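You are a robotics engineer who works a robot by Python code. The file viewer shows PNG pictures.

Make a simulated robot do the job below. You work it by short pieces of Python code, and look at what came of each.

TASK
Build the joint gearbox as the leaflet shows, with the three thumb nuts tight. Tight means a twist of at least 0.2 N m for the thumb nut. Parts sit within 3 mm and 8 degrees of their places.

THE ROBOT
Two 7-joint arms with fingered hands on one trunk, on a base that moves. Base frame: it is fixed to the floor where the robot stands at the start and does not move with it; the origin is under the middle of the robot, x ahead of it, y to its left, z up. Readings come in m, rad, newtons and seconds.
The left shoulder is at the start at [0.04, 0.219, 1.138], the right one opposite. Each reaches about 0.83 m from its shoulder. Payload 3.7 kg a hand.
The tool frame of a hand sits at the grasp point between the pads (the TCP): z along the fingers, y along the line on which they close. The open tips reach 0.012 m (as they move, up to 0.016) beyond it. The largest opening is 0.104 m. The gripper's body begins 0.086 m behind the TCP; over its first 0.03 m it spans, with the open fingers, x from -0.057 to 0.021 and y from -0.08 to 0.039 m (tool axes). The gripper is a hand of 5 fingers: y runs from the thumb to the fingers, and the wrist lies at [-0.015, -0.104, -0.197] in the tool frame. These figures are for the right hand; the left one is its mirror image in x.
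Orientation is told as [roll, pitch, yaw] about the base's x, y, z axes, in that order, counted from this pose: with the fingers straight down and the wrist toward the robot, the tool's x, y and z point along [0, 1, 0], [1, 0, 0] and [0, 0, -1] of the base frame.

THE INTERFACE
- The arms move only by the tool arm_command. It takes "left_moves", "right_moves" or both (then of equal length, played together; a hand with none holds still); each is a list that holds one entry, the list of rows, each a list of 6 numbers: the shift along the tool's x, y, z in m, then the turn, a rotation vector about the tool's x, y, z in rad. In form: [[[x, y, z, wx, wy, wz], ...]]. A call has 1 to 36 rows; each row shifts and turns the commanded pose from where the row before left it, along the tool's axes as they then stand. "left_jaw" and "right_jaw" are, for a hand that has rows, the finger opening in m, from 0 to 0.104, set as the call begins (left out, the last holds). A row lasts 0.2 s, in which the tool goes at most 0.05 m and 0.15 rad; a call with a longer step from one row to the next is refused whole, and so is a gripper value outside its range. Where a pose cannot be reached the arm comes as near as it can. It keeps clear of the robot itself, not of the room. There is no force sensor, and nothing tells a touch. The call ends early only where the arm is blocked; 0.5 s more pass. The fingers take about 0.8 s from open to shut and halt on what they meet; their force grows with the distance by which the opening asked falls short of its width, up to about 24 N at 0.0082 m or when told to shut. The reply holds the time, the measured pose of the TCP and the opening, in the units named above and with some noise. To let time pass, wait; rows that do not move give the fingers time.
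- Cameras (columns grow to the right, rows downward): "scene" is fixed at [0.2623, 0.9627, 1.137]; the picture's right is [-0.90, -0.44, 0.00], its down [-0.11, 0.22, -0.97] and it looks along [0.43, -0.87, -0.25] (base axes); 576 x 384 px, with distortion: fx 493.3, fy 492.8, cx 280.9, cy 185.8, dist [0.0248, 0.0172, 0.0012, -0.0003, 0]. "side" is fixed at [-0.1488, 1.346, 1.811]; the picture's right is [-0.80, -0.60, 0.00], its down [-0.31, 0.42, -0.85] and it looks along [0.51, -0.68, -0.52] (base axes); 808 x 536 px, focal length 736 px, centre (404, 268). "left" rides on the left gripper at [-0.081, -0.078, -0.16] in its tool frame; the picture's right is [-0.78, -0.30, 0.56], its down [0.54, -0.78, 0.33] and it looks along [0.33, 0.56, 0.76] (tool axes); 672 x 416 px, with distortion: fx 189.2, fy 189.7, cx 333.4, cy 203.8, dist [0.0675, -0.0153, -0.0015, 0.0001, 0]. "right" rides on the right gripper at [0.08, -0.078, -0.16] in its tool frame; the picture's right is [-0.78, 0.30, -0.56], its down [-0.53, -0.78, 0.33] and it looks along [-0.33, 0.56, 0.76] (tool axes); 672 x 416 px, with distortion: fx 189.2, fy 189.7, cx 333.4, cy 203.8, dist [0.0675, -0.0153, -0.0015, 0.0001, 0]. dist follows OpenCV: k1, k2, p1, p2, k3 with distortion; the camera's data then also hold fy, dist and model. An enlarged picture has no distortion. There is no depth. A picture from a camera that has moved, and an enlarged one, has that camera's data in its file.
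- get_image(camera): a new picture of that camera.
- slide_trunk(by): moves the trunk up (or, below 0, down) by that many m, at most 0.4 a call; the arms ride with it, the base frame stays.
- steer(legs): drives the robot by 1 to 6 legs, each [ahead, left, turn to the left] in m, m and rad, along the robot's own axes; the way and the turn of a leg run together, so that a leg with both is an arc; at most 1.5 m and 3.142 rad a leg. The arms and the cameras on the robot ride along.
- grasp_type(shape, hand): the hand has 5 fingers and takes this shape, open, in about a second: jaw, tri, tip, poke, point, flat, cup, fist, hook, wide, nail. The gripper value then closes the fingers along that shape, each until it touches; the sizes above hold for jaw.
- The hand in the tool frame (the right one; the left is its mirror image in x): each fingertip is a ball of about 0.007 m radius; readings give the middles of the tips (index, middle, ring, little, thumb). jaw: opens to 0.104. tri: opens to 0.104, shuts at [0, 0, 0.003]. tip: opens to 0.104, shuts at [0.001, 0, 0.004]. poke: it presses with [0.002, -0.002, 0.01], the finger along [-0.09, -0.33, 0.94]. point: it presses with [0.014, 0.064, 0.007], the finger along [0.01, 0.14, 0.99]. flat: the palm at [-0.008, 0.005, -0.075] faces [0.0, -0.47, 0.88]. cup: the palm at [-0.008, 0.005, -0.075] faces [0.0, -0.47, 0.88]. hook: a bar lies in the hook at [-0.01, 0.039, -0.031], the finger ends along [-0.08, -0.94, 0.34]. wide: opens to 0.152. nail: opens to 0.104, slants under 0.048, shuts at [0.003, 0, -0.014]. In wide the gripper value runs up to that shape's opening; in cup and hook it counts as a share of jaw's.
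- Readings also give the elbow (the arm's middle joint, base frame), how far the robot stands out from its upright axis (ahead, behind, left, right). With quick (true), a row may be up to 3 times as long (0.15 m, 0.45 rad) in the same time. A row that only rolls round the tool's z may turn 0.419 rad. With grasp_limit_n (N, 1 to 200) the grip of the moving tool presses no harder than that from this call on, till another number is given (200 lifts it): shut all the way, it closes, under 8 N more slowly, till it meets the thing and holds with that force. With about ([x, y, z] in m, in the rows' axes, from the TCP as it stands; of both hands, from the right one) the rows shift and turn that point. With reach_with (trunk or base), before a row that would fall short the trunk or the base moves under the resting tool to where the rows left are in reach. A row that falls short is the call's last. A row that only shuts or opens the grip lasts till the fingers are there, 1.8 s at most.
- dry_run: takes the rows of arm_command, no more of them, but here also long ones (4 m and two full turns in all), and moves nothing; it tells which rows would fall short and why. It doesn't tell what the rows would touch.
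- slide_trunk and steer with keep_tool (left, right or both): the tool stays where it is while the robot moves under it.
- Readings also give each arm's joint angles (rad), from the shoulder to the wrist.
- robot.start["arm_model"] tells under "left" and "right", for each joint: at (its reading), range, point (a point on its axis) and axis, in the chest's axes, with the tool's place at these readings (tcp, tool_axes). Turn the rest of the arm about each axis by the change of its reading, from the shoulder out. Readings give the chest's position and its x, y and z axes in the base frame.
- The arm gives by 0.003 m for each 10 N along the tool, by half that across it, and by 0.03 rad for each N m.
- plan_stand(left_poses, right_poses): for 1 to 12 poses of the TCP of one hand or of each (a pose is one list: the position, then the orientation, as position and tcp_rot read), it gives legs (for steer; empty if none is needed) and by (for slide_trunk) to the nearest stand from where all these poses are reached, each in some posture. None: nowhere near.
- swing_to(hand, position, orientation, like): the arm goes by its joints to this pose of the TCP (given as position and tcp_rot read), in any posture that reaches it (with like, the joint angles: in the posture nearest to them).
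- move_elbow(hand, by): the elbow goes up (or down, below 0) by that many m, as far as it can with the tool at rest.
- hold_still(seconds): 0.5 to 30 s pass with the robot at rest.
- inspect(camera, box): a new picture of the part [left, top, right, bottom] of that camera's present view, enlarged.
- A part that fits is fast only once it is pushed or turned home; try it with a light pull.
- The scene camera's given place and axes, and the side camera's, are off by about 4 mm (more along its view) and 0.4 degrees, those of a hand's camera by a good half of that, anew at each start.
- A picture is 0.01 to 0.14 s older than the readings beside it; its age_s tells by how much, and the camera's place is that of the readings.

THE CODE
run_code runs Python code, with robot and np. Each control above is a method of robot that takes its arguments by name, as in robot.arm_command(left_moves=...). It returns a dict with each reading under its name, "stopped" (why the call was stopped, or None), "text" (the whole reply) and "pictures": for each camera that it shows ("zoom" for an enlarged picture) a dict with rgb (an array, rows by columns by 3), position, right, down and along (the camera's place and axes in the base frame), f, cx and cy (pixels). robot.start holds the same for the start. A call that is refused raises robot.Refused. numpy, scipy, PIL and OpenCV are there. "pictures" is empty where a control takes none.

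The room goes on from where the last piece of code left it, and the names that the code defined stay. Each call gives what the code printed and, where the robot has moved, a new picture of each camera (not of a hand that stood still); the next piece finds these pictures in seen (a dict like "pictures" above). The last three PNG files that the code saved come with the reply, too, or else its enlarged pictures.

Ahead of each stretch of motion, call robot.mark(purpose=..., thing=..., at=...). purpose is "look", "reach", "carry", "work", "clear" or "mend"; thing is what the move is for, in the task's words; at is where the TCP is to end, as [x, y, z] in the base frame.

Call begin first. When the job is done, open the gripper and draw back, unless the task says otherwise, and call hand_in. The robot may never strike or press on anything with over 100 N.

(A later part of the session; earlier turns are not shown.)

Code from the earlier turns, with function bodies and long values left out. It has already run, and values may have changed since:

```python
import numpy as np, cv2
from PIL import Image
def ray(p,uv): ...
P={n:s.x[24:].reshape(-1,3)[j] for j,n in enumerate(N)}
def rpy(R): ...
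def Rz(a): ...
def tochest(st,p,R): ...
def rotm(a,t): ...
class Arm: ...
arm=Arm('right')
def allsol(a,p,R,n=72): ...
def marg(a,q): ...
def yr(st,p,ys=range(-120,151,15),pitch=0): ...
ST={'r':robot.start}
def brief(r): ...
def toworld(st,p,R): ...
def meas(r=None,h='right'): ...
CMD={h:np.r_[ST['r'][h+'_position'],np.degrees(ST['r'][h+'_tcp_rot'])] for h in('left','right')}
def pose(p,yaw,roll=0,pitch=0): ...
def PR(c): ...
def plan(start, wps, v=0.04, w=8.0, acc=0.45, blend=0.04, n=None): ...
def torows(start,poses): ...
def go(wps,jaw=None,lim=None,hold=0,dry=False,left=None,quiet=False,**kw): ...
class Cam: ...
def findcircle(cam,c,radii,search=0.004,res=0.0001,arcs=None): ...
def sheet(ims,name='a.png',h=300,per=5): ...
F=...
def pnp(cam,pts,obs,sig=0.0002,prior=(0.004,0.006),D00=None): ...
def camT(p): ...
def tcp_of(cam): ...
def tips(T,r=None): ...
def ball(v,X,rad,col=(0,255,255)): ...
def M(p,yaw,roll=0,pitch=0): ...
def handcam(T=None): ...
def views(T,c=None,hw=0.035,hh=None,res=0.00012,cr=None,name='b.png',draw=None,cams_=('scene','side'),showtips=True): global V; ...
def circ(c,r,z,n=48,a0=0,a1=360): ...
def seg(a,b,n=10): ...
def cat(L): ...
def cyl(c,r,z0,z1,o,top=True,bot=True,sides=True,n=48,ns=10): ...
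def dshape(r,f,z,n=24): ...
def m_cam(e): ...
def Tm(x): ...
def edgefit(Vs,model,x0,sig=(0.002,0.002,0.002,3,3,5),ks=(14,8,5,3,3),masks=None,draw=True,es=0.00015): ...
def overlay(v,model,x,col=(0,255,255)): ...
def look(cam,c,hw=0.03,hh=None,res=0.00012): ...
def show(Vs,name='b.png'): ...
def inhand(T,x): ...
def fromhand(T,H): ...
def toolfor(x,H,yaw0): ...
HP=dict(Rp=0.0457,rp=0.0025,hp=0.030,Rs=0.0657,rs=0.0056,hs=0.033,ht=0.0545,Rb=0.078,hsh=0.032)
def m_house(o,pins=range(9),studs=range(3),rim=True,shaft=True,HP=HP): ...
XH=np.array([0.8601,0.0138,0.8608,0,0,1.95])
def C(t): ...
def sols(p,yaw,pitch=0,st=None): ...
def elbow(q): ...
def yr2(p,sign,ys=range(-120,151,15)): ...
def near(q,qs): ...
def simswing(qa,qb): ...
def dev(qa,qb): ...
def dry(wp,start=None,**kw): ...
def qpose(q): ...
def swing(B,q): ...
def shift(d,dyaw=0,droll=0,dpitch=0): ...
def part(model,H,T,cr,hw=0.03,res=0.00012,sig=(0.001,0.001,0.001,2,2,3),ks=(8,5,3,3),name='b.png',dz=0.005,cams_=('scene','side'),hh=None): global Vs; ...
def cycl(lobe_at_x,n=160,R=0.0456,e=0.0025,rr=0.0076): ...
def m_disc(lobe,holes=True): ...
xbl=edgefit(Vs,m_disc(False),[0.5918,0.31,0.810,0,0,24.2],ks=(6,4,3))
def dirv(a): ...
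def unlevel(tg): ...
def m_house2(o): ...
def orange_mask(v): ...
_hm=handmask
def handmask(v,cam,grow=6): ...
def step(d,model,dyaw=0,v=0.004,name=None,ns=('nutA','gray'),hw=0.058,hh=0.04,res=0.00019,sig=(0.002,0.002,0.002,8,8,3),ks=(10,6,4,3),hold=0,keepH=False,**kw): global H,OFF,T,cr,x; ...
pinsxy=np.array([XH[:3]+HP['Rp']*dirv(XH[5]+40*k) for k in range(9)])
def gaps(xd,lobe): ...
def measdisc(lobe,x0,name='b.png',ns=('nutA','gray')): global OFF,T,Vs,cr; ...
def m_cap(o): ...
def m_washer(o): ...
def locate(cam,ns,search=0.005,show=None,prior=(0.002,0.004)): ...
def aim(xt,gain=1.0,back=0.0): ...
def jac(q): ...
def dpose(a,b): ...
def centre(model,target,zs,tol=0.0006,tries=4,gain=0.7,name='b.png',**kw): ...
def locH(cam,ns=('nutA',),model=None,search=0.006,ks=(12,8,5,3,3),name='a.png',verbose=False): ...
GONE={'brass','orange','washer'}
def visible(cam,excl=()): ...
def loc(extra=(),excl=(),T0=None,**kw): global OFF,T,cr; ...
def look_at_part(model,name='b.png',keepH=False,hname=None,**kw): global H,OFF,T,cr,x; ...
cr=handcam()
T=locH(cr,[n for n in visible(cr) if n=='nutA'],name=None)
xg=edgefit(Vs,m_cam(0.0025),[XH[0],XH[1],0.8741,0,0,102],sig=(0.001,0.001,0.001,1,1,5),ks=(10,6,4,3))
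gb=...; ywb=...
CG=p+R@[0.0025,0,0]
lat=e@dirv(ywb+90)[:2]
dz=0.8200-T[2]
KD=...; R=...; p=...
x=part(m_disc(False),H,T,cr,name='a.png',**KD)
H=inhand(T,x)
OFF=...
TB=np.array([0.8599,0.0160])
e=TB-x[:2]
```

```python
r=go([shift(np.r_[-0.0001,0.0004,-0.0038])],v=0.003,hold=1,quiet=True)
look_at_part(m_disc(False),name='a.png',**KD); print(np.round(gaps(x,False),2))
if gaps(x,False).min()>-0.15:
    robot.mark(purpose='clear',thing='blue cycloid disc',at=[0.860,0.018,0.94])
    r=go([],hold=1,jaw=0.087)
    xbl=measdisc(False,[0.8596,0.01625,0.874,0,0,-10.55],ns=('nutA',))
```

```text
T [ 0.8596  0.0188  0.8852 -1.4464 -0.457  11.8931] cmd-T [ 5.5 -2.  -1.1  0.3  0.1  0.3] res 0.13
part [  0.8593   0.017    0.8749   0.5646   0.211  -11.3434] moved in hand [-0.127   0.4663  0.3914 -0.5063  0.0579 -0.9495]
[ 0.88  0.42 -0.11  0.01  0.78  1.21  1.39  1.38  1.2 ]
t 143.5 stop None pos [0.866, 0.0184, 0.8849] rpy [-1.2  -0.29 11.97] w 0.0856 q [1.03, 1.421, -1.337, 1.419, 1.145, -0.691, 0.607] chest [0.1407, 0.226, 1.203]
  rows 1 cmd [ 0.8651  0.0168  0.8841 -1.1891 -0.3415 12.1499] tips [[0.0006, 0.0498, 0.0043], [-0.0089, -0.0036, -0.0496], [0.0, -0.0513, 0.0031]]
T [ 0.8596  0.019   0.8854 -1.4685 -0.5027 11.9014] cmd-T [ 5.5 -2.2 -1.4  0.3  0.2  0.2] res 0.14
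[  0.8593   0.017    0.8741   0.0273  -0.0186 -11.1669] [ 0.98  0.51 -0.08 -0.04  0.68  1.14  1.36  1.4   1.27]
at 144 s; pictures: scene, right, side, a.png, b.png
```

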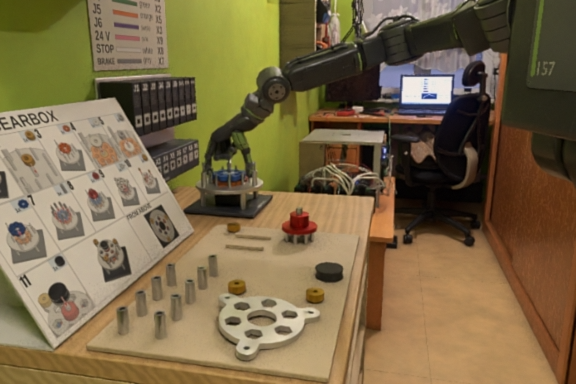

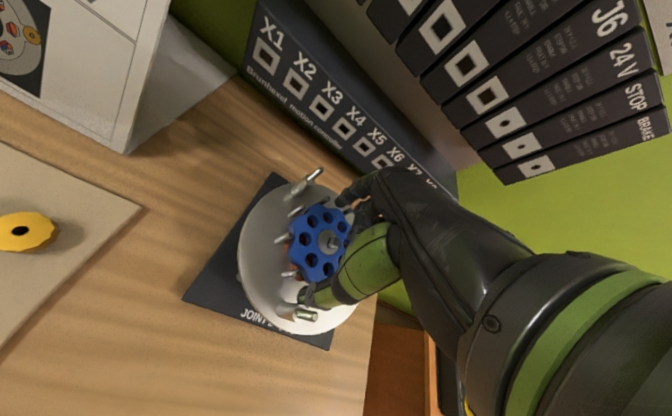

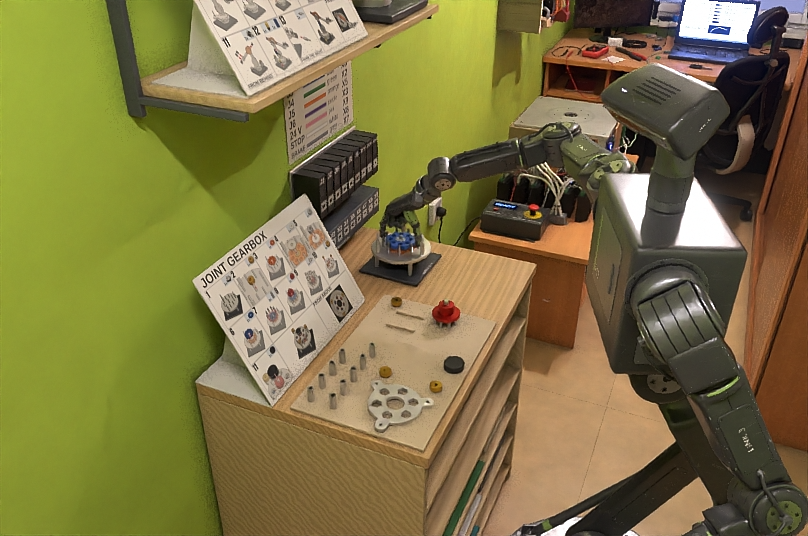

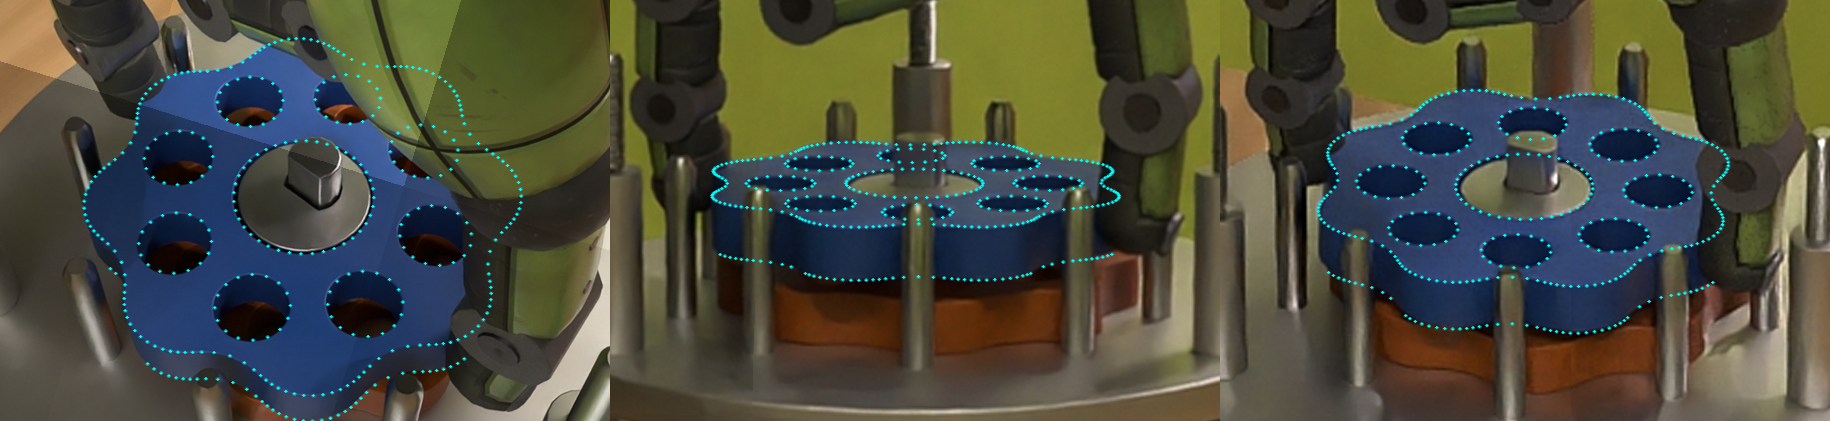

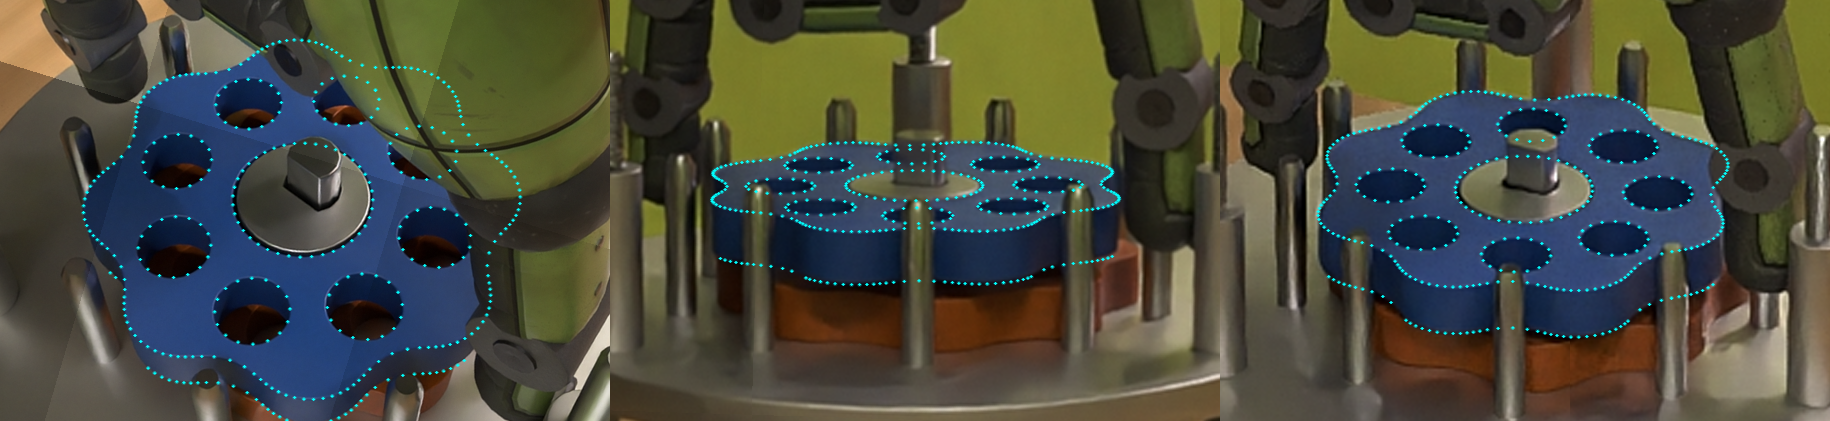

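```python
def handpts(w=0.0):
    # spheres (x,y,z,r) of the three-finger grip, released from a roller
    ch=[[(0.0085,0.017,0.003,0.0075),(0.0085,0.027,-0.013,0.0085),(0.0085,0.035,-0.037,0.009)],[(-0.0085,0.017,0.003,0.0075),(-0.0085,0.033,-0.013,0.0085),(-0.0085,0.045,-0.037,0.009)],
        [(0,-0.0195,0.002,0.009),(0,-0.028,-0.018,0.011),(0,-0.036,-0.052,0.012)],[(-0.026,0.03,-0.038,0.009),(-0.026,0.0,-0.038,0.009)],[(-0.04,0.025,-0.046,0.009),(-0.04,0.0,-0.046,0.009)]]
    S=[]
    for c in ch:
        c=np.array(c); c[:,1]+=np.sign(c[:,1])*w*(np.abs(c[:,0])<0.02)
        for a,b in zip(c[:-1],c[1:]): S+=list(a+(b-a)*np.linspace(0,1,6)[:,None])
    return np.array(S)
def clearance(S,T,obst):
    p,R=PR(T); X=S[:,:3]@R.T+p; m=1
    for (ox,oy,r_,z1) in obst:
        d=np.hypot(np.maximum(np.hypot(X[:,0]-ox,X[:,1]-oy)-r_,0),np.maximum(X[:,2]-z1,0))-S[:,3]; m=min(m,d.min())
    return m
studs=np.array([XH[:3]+HP['Rs']*dirv(XH[5]+60+120*k) for k in range(3)])
OBS=[(s[0],s[1],0.003,0.9158) for s in studs]+[(s[0],s[1],0.006,0.894) for s in studs]+[(XH[0],XH[1],0.005,0.893)]
S=handpts()
for k in range(9):
    ob=OBS+[(q[0],q[1],0.007,0.8925) for j,q in enumerate(pinsxy) if j!=k]; s=''
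    for yw in range(-30,71,10):
        q=sols(np.r_[pinsxy[k][:2],0.90],yw); ok=len(q) and marg(arm,q[(q[:,5]<0)&(q[:,2]<0.3)]).max(initial=0)>0.2 and q[:,3].max()>0.55
        s+='%6.1f%s'%(clearance(S,pose(np.r_[pinsxy[k][:2],0.899],yw),ob)*1e3,' ' if ok else '*')
    print(k,round(XH[5]+40*k),s)
print('      ',''.join('%7d'%y for y in range(-30,71,10)))
for i in range(1,10):
    s=''
    for yw in range(0,91,10):
        q=sols(np.r_[P['R%d'%i][:2],0.84],yw); s+='%5.2f '%(q[:,3].max() if len(q) else 0)
    print('R',i,s)
```

```text
0 2    4.6    7.8   11.1   11.6   11.9    9.1    5.9    2.8    0.2   -1.7   -2.5*
1 42   -2.5   -2.1   -0.7    1.7    4.6    7.7    4.5    1.3   -1.5   -3.5   -7.5*
2 82    1.6   -1.2   -3.4   -7.0   -8.5   -6.6   -3.7   -8.1   -8.1   -4.6   -2.4 
3 122    0.2   -1.1   -1.1    0.0    2.2    0.3   -0.8   -1.7   -2.5   -2.1   -0.7 
4 162    4.0    7.0    5.2    2.0   -1.2   -5.9  -10.3  -10.6   -7.2   -2.5   -0.8 
5 202  -10.6   -7.7   -3.1    0.8    4.0    7.0    5.2    2.4    0.2   -1.1   -1.1 
6 242   -1.1    0.0    2.2    0.3   -0.8   -1.2   -0.4    1.4    4.0    7.0    5.2 
7 282   -6.1   -4.3   -8.1   -8.1   -4.1   -2.2    0.5    0.3   -0.8   -1.2   -0.4 
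8 322    3.2    6.5    5.9    2.8    0.2   -1.7   -2.5   -2.1   -1.1   -0.8   -5.4*
           -30    -20    -10      0     10     20     30     40     50     60     70
R 1  1.74  1.78  1.81  1.82  1.81  1.79  1.75  1.69  1.63  1.55 
R 2  1.63  1.68  1.71  1.73  1.73  1.71  1.68  1.63  1.57  1.49 
R 3  1.49  1.55  1.59  1.62  1.63  1.62  1.59  1.54  1.48  1.41 
R 4  1.32  1.40  1.45  1.49  1.50  1.50  1.48  1.43  1.37  1.30 
R 5  1.12  1.21  1.28  1.32  1.35  1.35  1.34  1.30  1.24  1.16 
R 6  1.44  1.49  1.52  1.53  1.53  1.51  1.46  1.40  1.33  1.23 
R 7  1.29  1.35  1.40  1.42  1.42  1.41  1.37  1.31  1.24  1.14 
R 8  1.11  1.19  1.25  1.28  1.29  1.28  1.25  1.19  1.12  1.02 
R 9  0.88  0.98  1.06  1.11  1.13  1.12  1.10  1.04  0.96  0.84
at 144 s; pictures: none, as the robot has not moved
```

```python
import inspect as _i
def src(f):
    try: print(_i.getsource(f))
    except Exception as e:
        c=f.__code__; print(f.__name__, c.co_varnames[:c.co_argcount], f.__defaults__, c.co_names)
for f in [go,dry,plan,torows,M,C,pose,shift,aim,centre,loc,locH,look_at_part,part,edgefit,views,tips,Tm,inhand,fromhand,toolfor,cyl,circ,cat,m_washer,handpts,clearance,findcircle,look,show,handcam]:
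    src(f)
print(CMD,OFF,GONE,F.keys())
```

```text
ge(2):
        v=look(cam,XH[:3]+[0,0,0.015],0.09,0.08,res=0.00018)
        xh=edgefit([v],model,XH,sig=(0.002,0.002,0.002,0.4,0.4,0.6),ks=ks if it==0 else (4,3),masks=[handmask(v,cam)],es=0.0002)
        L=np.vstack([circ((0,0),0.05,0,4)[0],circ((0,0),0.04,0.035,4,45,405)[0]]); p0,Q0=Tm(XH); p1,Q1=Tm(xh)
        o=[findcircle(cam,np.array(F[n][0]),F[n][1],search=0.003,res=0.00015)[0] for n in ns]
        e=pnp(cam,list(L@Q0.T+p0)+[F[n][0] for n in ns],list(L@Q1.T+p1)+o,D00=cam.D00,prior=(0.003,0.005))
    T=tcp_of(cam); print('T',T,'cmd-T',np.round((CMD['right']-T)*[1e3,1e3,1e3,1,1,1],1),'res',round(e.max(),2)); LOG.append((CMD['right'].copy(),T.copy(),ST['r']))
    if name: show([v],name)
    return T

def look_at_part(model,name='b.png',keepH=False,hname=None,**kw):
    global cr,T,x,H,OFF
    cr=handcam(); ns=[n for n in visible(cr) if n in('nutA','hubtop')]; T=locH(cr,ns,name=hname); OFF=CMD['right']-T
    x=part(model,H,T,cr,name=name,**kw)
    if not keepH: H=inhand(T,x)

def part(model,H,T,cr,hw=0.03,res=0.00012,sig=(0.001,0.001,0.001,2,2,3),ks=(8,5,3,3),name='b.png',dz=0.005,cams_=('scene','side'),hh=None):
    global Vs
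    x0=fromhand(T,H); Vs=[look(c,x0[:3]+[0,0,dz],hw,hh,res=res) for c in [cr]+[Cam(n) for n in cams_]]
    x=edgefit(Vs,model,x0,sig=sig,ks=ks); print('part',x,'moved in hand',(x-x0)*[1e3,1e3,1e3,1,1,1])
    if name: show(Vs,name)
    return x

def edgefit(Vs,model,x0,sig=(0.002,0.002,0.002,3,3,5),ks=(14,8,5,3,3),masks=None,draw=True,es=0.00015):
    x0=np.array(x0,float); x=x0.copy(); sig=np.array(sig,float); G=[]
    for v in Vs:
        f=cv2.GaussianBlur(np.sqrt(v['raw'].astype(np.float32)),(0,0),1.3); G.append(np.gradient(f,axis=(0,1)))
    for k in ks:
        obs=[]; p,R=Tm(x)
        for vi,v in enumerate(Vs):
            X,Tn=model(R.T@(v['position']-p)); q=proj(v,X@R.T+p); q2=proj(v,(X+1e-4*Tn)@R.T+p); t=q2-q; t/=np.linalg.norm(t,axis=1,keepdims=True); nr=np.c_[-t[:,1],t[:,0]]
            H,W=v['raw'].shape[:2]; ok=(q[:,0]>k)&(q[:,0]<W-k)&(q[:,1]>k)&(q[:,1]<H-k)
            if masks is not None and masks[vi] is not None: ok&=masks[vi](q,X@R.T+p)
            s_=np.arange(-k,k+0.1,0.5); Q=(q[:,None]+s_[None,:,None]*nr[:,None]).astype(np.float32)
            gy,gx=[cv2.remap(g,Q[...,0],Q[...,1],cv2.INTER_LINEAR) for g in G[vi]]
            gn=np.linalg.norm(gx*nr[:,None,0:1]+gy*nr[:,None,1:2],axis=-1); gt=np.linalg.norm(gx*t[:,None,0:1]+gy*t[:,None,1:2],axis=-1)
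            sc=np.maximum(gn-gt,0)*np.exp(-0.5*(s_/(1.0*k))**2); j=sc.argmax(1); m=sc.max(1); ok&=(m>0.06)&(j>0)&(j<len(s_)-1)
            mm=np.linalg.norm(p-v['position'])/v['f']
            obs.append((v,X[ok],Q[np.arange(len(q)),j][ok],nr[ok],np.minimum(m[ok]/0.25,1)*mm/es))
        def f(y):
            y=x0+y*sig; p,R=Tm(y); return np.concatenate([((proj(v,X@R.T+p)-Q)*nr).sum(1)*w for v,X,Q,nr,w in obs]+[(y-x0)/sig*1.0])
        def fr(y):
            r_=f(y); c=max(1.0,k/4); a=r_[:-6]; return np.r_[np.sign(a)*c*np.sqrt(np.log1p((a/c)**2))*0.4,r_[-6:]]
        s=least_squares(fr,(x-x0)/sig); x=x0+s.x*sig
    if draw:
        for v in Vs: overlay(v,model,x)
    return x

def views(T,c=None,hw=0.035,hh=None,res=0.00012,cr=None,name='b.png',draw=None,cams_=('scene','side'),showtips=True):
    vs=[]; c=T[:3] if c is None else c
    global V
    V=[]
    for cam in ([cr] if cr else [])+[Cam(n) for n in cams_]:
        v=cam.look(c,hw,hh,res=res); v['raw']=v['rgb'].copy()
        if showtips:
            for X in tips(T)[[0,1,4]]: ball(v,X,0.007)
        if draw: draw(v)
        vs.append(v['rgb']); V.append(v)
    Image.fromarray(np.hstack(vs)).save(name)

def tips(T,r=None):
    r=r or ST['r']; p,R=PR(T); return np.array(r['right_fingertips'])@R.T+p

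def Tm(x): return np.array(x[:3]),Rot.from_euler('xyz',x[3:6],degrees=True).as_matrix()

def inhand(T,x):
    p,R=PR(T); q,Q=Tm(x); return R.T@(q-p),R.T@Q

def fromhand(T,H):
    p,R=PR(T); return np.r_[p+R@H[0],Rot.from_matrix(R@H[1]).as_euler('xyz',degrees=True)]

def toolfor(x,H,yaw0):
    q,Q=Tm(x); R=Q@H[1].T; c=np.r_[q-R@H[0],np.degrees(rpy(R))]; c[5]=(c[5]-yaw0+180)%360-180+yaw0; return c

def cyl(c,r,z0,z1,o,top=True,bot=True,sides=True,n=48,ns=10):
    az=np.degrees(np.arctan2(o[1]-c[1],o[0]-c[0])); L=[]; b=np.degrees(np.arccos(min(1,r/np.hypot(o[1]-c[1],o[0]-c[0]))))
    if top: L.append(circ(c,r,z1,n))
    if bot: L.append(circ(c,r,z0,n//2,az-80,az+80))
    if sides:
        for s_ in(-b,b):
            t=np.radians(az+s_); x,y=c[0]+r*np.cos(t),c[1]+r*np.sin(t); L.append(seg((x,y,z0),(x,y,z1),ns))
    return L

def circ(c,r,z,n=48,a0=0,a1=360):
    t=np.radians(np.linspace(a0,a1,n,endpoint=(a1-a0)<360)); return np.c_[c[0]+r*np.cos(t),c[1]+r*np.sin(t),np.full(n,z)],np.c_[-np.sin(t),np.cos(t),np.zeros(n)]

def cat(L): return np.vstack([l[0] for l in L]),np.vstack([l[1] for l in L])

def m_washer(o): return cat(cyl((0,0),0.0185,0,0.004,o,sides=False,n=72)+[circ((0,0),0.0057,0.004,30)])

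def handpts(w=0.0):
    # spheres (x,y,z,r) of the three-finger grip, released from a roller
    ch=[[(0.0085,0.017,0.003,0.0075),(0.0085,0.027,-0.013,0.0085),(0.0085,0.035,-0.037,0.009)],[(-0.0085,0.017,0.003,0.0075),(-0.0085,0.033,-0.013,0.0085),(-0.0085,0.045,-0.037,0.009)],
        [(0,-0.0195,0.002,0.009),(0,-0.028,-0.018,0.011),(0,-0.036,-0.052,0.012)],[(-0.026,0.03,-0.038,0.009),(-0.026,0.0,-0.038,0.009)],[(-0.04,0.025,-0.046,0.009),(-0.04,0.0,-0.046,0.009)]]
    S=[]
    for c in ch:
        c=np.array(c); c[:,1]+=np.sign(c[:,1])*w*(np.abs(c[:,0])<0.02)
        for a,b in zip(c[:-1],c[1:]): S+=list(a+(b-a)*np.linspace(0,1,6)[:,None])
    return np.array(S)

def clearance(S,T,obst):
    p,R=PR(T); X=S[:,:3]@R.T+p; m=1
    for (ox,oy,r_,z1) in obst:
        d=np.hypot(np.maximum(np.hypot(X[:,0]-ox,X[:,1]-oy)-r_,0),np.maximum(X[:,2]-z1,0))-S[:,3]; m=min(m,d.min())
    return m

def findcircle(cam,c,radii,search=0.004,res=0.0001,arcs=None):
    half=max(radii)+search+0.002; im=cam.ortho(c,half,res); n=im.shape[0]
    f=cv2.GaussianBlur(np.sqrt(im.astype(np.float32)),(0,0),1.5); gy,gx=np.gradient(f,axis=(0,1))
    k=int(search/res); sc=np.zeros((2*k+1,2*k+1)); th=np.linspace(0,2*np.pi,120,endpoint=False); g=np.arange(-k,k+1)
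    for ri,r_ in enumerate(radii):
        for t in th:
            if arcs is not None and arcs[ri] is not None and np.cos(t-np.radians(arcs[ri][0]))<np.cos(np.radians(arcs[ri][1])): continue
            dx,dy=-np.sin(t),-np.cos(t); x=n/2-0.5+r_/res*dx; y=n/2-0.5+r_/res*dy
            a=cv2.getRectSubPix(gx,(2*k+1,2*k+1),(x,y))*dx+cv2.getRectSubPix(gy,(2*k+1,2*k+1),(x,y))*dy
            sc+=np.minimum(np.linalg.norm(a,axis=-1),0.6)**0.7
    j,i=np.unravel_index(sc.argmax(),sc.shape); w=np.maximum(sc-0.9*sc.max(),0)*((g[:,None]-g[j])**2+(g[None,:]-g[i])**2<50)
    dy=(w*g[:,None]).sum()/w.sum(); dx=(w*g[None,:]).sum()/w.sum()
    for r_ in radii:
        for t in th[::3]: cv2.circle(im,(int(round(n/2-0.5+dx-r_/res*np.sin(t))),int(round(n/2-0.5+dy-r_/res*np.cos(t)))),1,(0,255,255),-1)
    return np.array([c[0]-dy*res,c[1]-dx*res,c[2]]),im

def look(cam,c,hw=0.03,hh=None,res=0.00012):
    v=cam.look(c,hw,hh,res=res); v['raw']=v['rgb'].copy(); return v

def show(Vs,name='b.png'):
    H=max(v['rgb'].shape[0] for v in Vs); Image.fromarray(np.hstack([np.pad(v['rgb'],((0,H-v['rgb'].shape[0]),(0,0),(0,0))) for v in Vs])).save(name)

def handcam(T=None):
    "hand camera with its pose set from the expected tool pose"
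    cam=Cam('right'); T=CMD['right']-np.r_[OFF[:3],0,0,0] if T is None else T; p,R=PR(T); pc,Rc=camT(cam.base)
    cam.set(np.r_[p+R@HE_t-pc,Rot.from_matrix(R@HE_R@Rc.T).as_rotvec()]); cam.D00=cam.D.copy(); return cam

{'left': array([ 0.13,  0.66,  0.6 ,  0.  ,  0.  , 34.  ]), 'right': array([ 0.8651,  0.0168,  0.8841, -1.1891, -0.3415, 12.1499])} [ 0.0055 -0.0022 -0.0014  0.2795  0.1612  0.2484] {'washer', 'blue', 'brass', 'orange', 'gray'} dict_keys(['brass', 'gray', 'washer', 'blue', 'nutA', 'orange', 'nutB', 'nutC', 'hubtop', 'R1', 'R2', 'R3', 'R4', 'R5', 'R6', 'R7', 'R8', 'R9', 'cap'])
at 144 s; pictures: none, as the robot has not moved
```

```python
a=robot.get_image(camera='scene')['pictures']['scene']['rgb']; b=robot.get_image(camera='side')['pictures']['side']['rgb']; c=robot.get_image(camera='right')['pictures']['right']['rgb']
Image.fromarray(cv2.resize(a,None,fx=2,fy=2,interpolation=cv2.INTER_CUBIC)).save('a.png'); Image.fromarray(b).save('b.png'); Image.fromarray(cv2.resize(c,None,fx=1.7,fy=1.7,interpolation=cv2.INTER_CUBIC)).save('c.png')
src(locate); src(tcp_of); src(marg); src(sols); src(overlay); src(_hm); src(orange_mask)
print(HP)
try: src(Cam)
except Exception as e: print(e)
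```

```text
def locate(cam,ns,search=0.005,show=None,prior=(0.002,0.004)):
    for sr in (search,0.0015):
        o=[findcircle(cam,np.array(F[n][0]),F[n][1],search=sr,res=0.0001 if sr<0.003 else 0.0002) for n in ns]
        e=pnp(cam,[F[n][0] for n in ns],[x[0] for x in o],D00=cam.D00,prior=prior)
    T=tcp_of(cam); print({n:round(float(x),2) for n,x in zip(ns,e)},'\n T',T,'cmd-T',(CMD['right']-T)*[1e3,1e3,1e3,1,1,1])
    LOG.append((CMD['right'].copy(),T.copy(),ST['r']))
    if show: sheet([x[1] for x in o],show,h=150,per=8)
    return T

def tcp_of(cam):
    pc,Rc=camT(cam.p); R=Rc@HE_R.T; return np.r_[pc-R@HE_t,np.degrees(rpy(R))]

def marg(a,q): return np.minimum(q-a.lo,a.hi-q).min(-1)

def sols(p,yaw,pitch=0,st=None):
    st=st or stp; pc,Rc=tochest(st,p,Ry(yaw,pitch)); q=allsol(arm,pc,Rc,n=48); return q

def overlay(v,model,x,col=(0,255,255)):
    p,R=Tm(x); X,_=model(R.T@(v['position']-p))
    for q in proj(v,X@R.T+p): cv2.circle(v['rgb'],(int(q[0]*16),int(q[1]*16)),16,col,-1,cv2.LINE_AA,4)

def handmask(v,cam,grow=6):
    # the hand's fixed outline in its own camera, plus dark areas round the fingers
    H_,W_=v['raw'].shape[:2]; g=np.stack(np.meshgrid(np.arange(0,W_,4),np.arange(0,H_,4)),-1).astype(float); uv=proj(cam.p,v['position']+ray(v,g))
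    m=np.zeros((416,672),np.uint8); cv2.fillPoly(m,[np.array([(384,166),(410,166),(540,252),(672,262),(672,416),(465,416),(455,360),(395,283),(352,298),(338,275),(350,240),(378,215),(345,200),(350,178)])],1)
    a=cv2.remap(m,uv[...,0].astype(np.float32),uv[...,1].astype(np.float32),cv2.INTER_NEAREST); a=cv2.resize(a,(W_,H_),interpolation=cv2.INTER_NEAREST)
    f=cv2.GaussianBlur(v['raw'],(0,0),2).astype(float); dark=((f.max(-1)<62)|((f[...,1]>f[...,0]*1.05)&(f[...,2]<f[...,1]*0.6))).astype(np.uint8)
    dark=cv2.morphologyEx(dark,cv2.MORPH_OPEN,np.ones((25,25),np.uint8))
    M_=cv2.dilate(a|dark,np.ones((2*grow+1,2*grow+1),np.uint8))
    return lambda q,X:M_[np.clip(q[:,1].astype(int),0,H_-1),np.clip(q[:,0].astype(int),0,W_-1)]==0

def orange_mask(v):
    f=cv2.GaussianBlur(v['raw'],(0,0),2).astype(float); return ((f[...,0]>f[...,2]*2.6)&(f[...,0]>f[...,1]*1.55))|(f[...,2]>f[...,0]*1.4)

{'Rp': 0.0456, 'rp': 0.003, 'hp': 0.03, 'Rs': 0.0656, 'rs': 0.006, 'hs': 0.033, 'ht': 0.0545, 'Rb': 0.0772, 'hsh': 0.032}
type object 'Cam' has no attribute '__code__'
at 144 s; pictures: a.png, b.png, c.png
```

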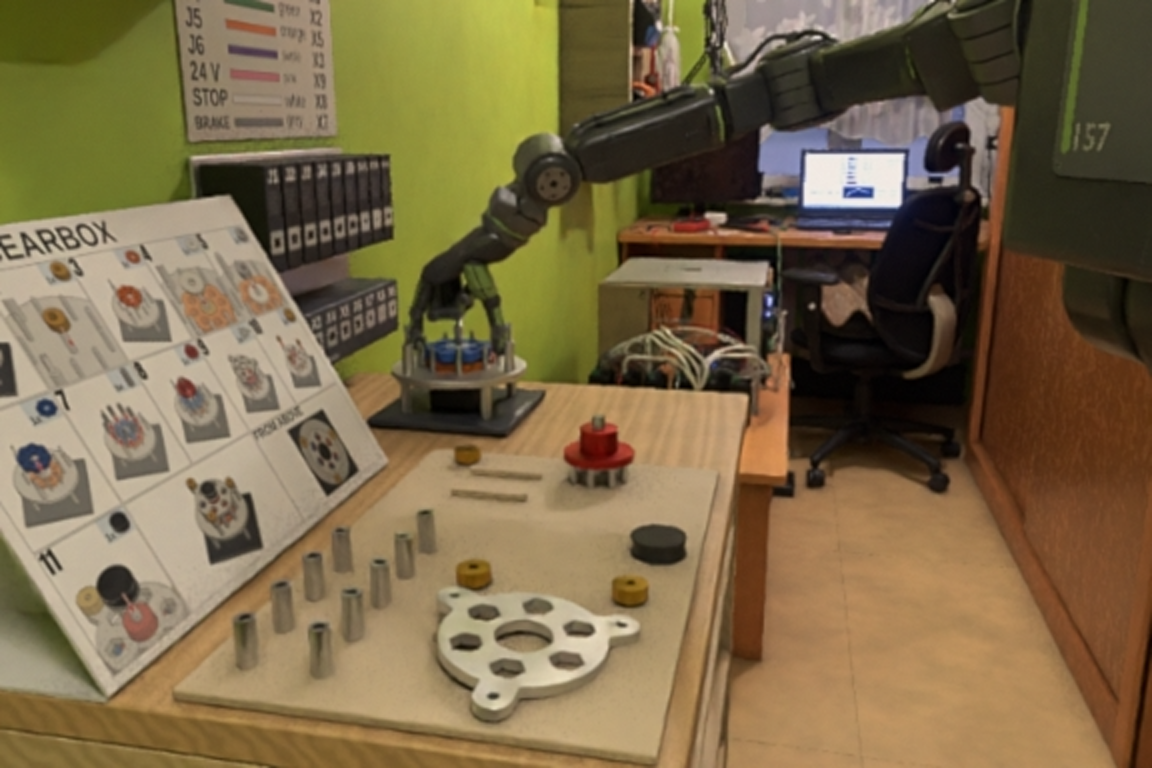

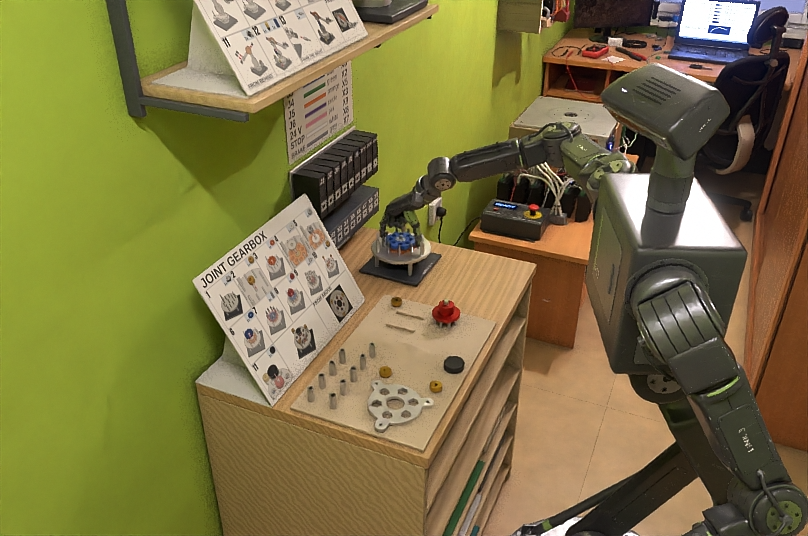

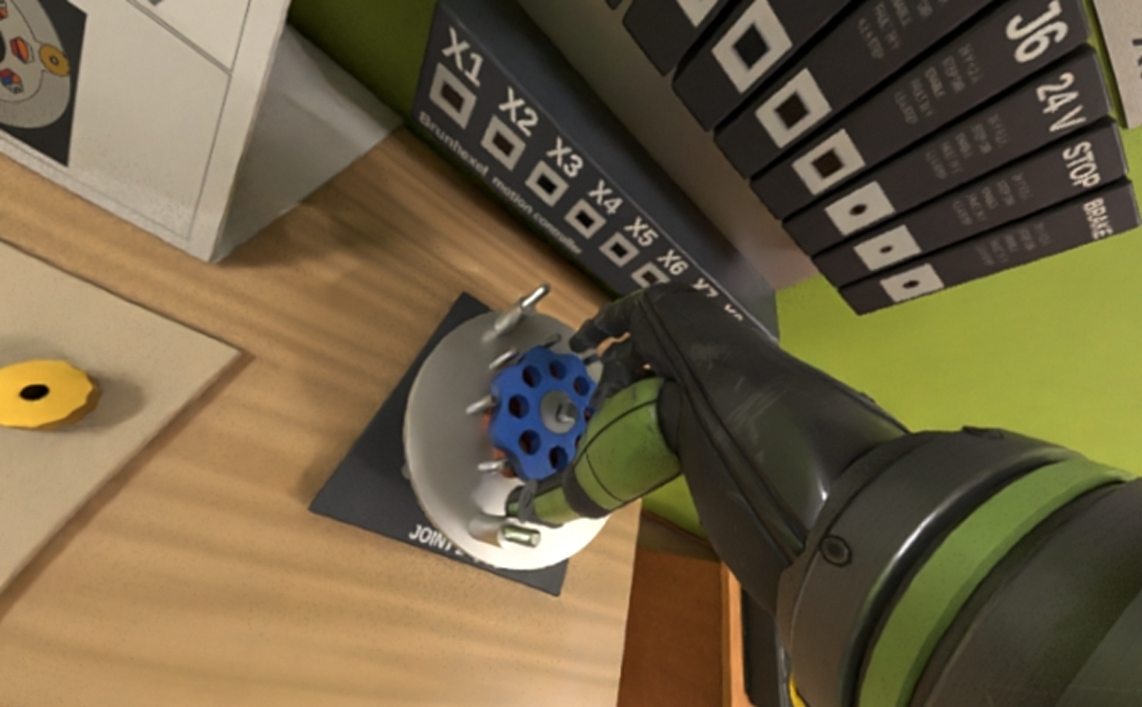

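```python
z=robot.inspect(camera='scene',box=[0,170,110,280])['pictures']['zoom']['rgb']; z2=robot.inspect(camera='scene',box=[85,140,195,250])['pictures']['zoom']['rgb']
Image.fromarray(np.hstack([z,z2])).save('a.png')
z=robot.inspect(camera='scene',box=[105,245,235,345])['pictures']['zoom']['rgb']; Image.fromarray(z).save('b.png')
z=robot.inspect(camera='scene',box=[255,190,345,260])['pictures']['zoom']['rgb']; Image.fromarray(z).save('c.png')
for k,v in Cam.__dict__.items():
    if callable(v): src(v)
```

```text
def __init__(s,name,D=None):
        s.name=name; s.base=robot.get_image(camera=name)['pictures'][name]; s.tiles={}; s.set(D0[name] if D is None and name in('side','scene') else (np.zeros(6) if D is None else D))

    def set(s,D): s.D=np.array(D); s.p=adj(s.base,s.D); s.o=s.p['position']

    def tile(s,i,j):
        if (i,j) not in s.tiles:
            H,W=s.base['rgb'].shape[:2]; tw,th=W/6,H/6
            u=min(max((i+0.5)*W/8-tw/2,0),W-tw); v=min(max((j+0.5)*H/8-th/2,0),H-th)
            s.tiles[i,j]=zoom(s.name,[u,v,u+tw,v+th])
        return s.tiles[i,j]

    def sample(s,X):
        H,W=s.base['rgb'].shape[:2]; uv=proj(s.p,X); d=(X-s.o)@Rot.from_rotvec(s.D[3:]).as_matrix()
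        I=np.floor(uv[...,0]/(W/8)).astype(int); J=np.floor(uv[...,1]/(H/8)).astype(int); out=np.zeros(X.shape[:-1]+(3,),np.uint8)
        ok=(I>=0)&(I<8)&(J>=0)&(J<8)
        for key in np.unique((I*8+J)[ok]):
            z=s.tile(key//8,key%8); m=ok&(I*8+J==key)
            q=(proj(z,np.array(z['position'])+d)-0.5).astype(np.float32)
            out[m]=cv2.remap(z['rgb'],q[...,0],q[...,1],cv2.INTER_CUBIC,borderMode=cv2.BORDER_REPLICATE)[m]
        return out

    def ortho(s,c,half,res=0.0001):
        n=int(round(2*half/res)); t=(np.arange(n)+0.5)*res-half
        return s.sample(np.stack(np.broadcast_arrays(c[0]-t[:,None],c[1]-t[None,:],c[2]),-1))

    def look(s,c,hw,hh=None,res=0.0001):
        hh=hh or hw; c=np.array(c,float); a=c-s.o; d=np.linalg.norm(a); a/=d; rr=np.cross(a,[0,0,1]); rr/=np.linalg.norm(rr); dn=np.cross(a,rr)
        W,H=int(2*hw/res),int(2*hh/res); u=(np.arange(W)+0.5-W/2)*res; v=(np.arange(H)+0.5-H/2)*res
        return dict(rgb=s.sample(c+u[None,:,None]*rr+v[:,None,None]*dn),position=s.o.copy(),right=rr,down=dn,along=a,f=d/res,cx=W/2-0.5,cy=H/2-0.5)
at 144 s; pictures: a.png, b.png, c.png
```

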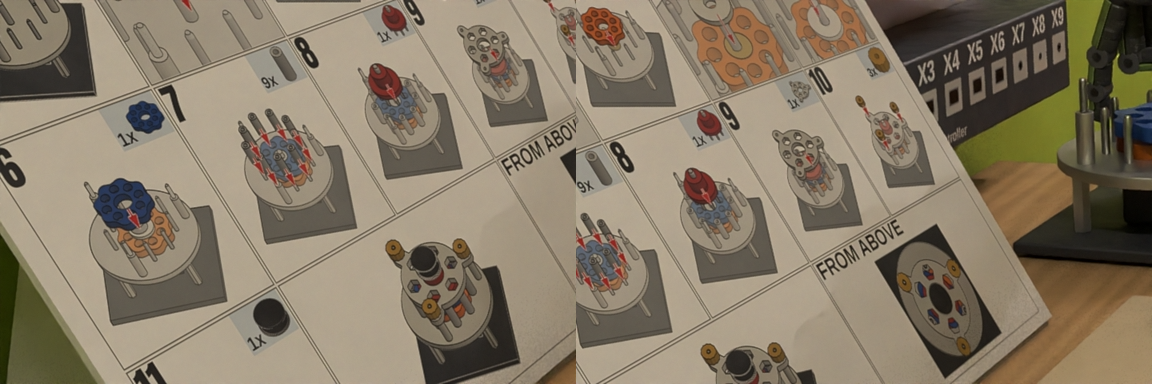

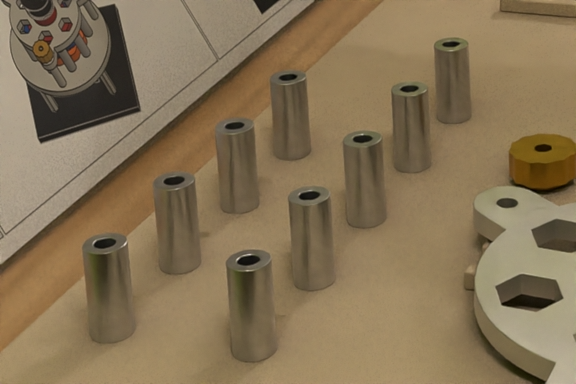

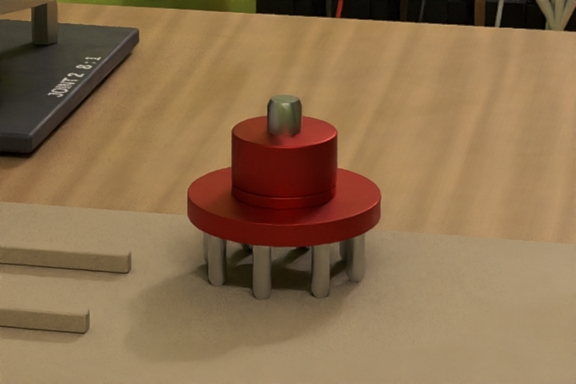

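```python
def obst_for(k,done):
    o=list(OBS)+[(xbl[0],xbl[1],0.041,0.884)]
    for j in range(9):
        if j==k: continue
        o.append((pinsxy[j][0],pinsxy[j][1],0.007,0.8922) if j in done else (pinsxy[j][0],pinsxy[j][1],0.003,0.8905))
    return o
S=handpts(0.001)
order=[7,2,3,1,8,6,4,5,0]; done=[]
yaws=np.arange(-40,71,10)
print('      ',yaws)
for k in order:
    o=obst_for(k,done)
    print(k,np.array([round(1e3*clearance(S,pose([*pinsxy[k][:2],0.899],y),o),1) for y in yaws])); done.append(k)
S2=handpts(0.006)
names=['R5','R9','R4','R8','R3','R7','R2','R6','R1']; left=list(names)
print('      ',np.arange(0,91,10))
for n in names:
    left.remove(n); o=[(F[m][0][0],F[m][0][1],0.007,0.842) for m in left]+[(0.6078,0.401,0.013,0.824)]
    print(n,np.array([round(1e3*clearance(S2,pose([*F[n][0][:2],0.840],y),o),1) for y in range(0,91,10)]))
print([ (k,v) for k,v in ST['r'].items() if k not in('pictures','text')])
```

```text
[-40 -30 -20 -10   0  10  20  30  40  50  60  70]
7 [-8.5 -6.  -4.3 -8.1 -7.9 -4.4 -2.4  0.6  3.8  2.6  2.5  3.5]
2 [ 3.6  1.8 -1.3 -3.8 -6.8 -8.5 -6.6 -3.8 -8.1 -8.1 -4.5 -2.7]
3 [ 2.4 -0.1 -1.5 -1.7 -0.7  1.5  0.1 -1.4 -1.7 -0.8  1.3  3.2]
1 [-2.1 -2.9 -2.6 -1.1  1.4  4.   4.   4.   1.5 -1.6 -4.  -7.3]
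8 [ 0.2  3.5  4.   4.   2.6 -0.2 -2.1 -2.9 -2.6 -1.1 -1.1 -5.2]
6 [-1.5 -1.7 -0.7  1.5  0.1 -1.4 -1.7 -0.8  1.3  4.2  4.5  4.5]
4 [  4.5   4.5   4.5   4.5   1.9  -1.4  -5.8 -10.5 -10.6  -7.1  -2.4  -1.4]
5 [-10.  -10.6  -7.6  -2.9   0.6   4.    4.5   4.5   2.4  -0.1  -1.5  -1.7]
0 [ 1.4  4.   4.   4.   4.   4.   4.   4.   2.6 -0.2 -2.1 -2.9]
       [ 0 10 20 30 40 50 60 70 80 90]
R5 [ 5.   5.1  2.1  1.7  4.   8.1 13.3  9.7  5.3  1.9]
R9 [22.9 27.2 29.  24.7 21.6 19.6 14.6  9.8  5.4  2. ]
R4 [ 5.1  5.2  2.2  1.8  4.1  8.3 13.4  9.8  5.4  2. ]
R8 [22.9 27.1 28.9 24.7 21.5 19.6 14.6  9.8  5.4  2. ]
R3 [ 5.1  5.2  2.2  1.8  4.1  8.3 13.4  9.8  5.5  2.1]
R7 [22.9 27.2 29.  24.9 21.7 19.4 14.4  9.6  5.3  1.9]
R2 [ 5.   5.2  2.2  1.7  3.9  8.1 13.2  9.7  5.3  1.9]
R6 [39.2 34.1 29.1 24.9 21.7 19.9 19.9 21.6 24.7 28.9]
R1 [31.3 34.4 38.2 42.2 46.5 50.8 49.  44.9 40.9 37.2]
[('stopped', None), ('t', 143.5), ('left_position', [0.1262, 0.6587, 0.6011]), ('left_tcp_rot', [0.003, -0.001, 0.592]), ('left_gripper_width', 0.1038), ('left_shape', 'jaw'), ('left_fingertips', [[-0.0063, 0.0577, 0.0031], [0.0111, 0.0594, 0.0036], [0.0277, 0.0602, -0.0001], [0.0427, 0.0572, -0.0184], [0.0005, -0.058, 0.0018]]), ('left_joint angles', [-0.604, 0.243, 0.281, 1.653, 0.735, -0.532, -0.527]), ('left_elbow', [-0.1258, 0.4135, 0.9388]), ('right_position', [0.866, 0.0184, 0.8849]), ('right_tcp_rot', [-0.021, -0.005, 0.209]), ('right_gripper_width', 0.0856), ('right_shape', 'tip'), ('right_fingertips', [[0.0006, 0.0498, 0.0043], [-0.0089, -0.0036, -0.0496], [-0.0259, -0.0062, -0.0585], [-0.0365, -0.007, -0.065], [0.0, -0.0513, 0.0031]]), ('right_joint angles', [1.03, 1.421, -1.337, 1.419, 1.145, -0.691, 0.607]), ('right_elbow', [0.5208, -0.1547, 1.1743]), ("right joints allow a turn about the tool's z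 of", [2.094, -1.222]), ('trunk travel left (down, up)', [-0.44, 0.032]), ('robot x, y, heading', [0.1409, 0.228, 0.603]), ('stands out', [0.538, 0.316, 0.43, 0.648]), ('chest position', [0.1407, 0.226, 1.203]), ('chest axes', [[0.8261, 0.5635, 0.0], [-0.5635, 0.8261, 0.0013], [0.0007, -0.001, 1.0]])]
at 144 s; pictures: none, as the robot has not moved
```

```python
up=shift([0.0,0,0.072])
robot.mark(purpose='clear',thing='blue disc',at=[float(v) for v in up[:3]])
go([up],v=0.035)
ST['r']=robot.grasp_type(shape='tri',hand='right')
n='R9'; c=np.array(F[n][0]); YP=50
hov=M([c[0],c[1],0.872],YP)
wp=[M([0.74,0.28,0.965],30),M([c[0],c[1]-0.02,0.93],YP),hov]
print(dry(wp,v=0.045))
```

```text
t 144.9 stop None pos [0.8643, 0.0165, 0.9564] rpy [-1.2  -0.29 11.97] w 0.086 q [1.126, 1.48, -1.236, 1.489, 1.211, -0.88, 0.524] chest [0.1407, 0.226, 1.203]
  rows 4 cmd [ 0.8651  0.0168  0.9561 -1.1891 -0.3415 12.1499] tips [[0.0006, 0.0498, 0.0043], [-0.0097, -0.0038, -0.0478], [0.0, -0.0513, 0.0031]]
(15, 'every row is in reach')
at 146 s; pictures: scene, right, side
```

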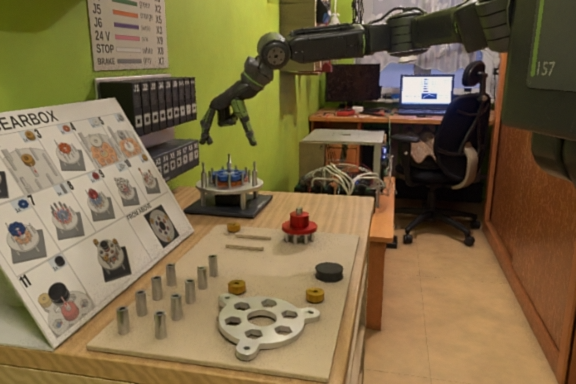

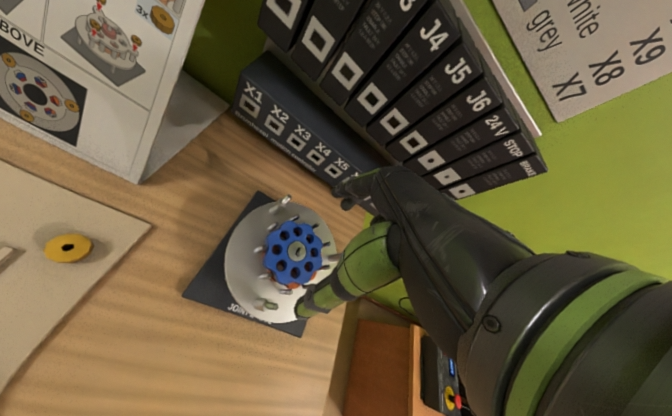

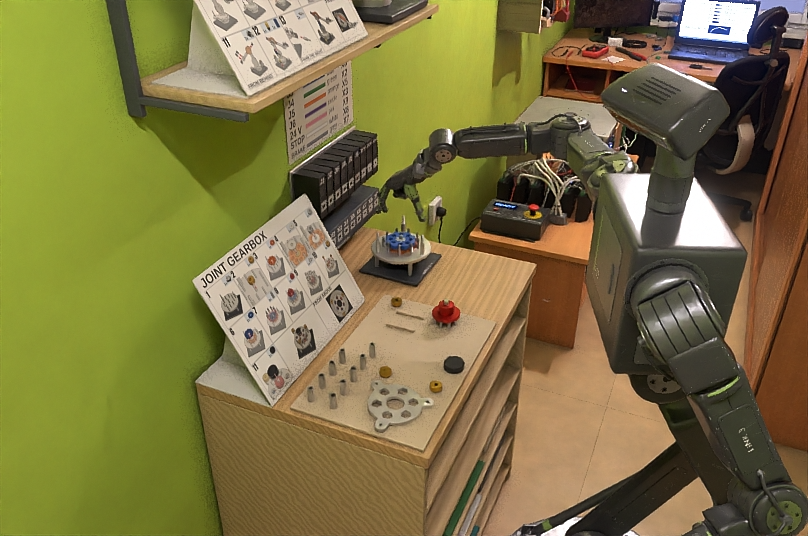

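```python
cs=Cam('scene'); cd=Cam('side')
def onz(cam,uv,z):
    d=ray(cam.p,np.array(uv,float)); return cam.o+d*(z-cam.o[2])/d[2]
print('leaflet corner',onz(cs,(55,348),0.80),onz(cd,(272,404),0.80), onz(cs,(194,232),0.80))
cr=handcam(); T=locH(cr,['nutA'],name='a.png'); OFF=CMD['right']-T
xb2=edgefit([look(cr,xbl[:3]+[0,0,0.01],0.055,0.05,res=0.00015)],m_disc,xbl,sig=(0.0005,0.0005,0.0003,0.5,0.5,3),ks=(6,4,3)); print(xb2-xbl)
hov=M([c[0],c[1],0.868],YP)
wp=[M([0.74,0.28,0.965],30),M([c[0],c[1]-0.02,0.93],YP),hov]
robot.mark(purpose='reach',thing='roller',at=[float(c[0]),float(c[1]),0.840])
go(wp,v=0.045,jaw=0.032,hold=2)
loc(extra=[n]); views(T,c,hw=0.04,hh=0.045,res=0.00018,cr=cr)
```

```text
leaflet corner [0.7403 0.6031 0.8   ] [0.7424 0.6017 0.8   ] [0.8348 0.1928 0.8   ]
T [ 0.8588  0.0182  0.9568 -1.3242 -0.4686 11.9408] cmd-T [ 6.3 -1.4 -0.7  0.1  0.1  0.2] res 0.07
Traceback (most recent call last):
  File "code99", line 6, in <module>
    xb2=edgefit([look(cr,xbl[:3]+[0,0,0.01],0.055,0.05,res=0.00015)],m_disc,xbl,sig=(0.0005,0.0005,0.0003,0.5,0.5,3),ks=(6,4,3)); print(xb2-xbl)
  File "code22", line 27, in edgefit
    X,Tn=model(R.T@(v['position']-p)); q=proj(v,X@R.T+p); q2=proj(v,(X+1e-4*Tn)@R.T+p); t=q2-q; t/=np.linalg.norm(t,axis=1,keepdims=True); nr=np.c_[-t[:,1],t[:,0]]
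         ~~~~~^^^^^^^^^^^^^^^^^^^^^^^
  File "code55", line 7, in m_disc
    xy,tn=cycl(lobe); nr=np.c_[tn[:,1],-tn[:,0]]
          ~~~~^^^^^^
  File "code55", line 3, in cycl
    t=np.linspace(0,2*np.pi,n,endpoint=False); s_=1 if lobe_at_x else -1
                                                       ^^^^^^^^^
ValueError: The truth value of an array with more than one element is ambiguous. Use a.any() or a.all()
at 146 s; pictures: a.png
```

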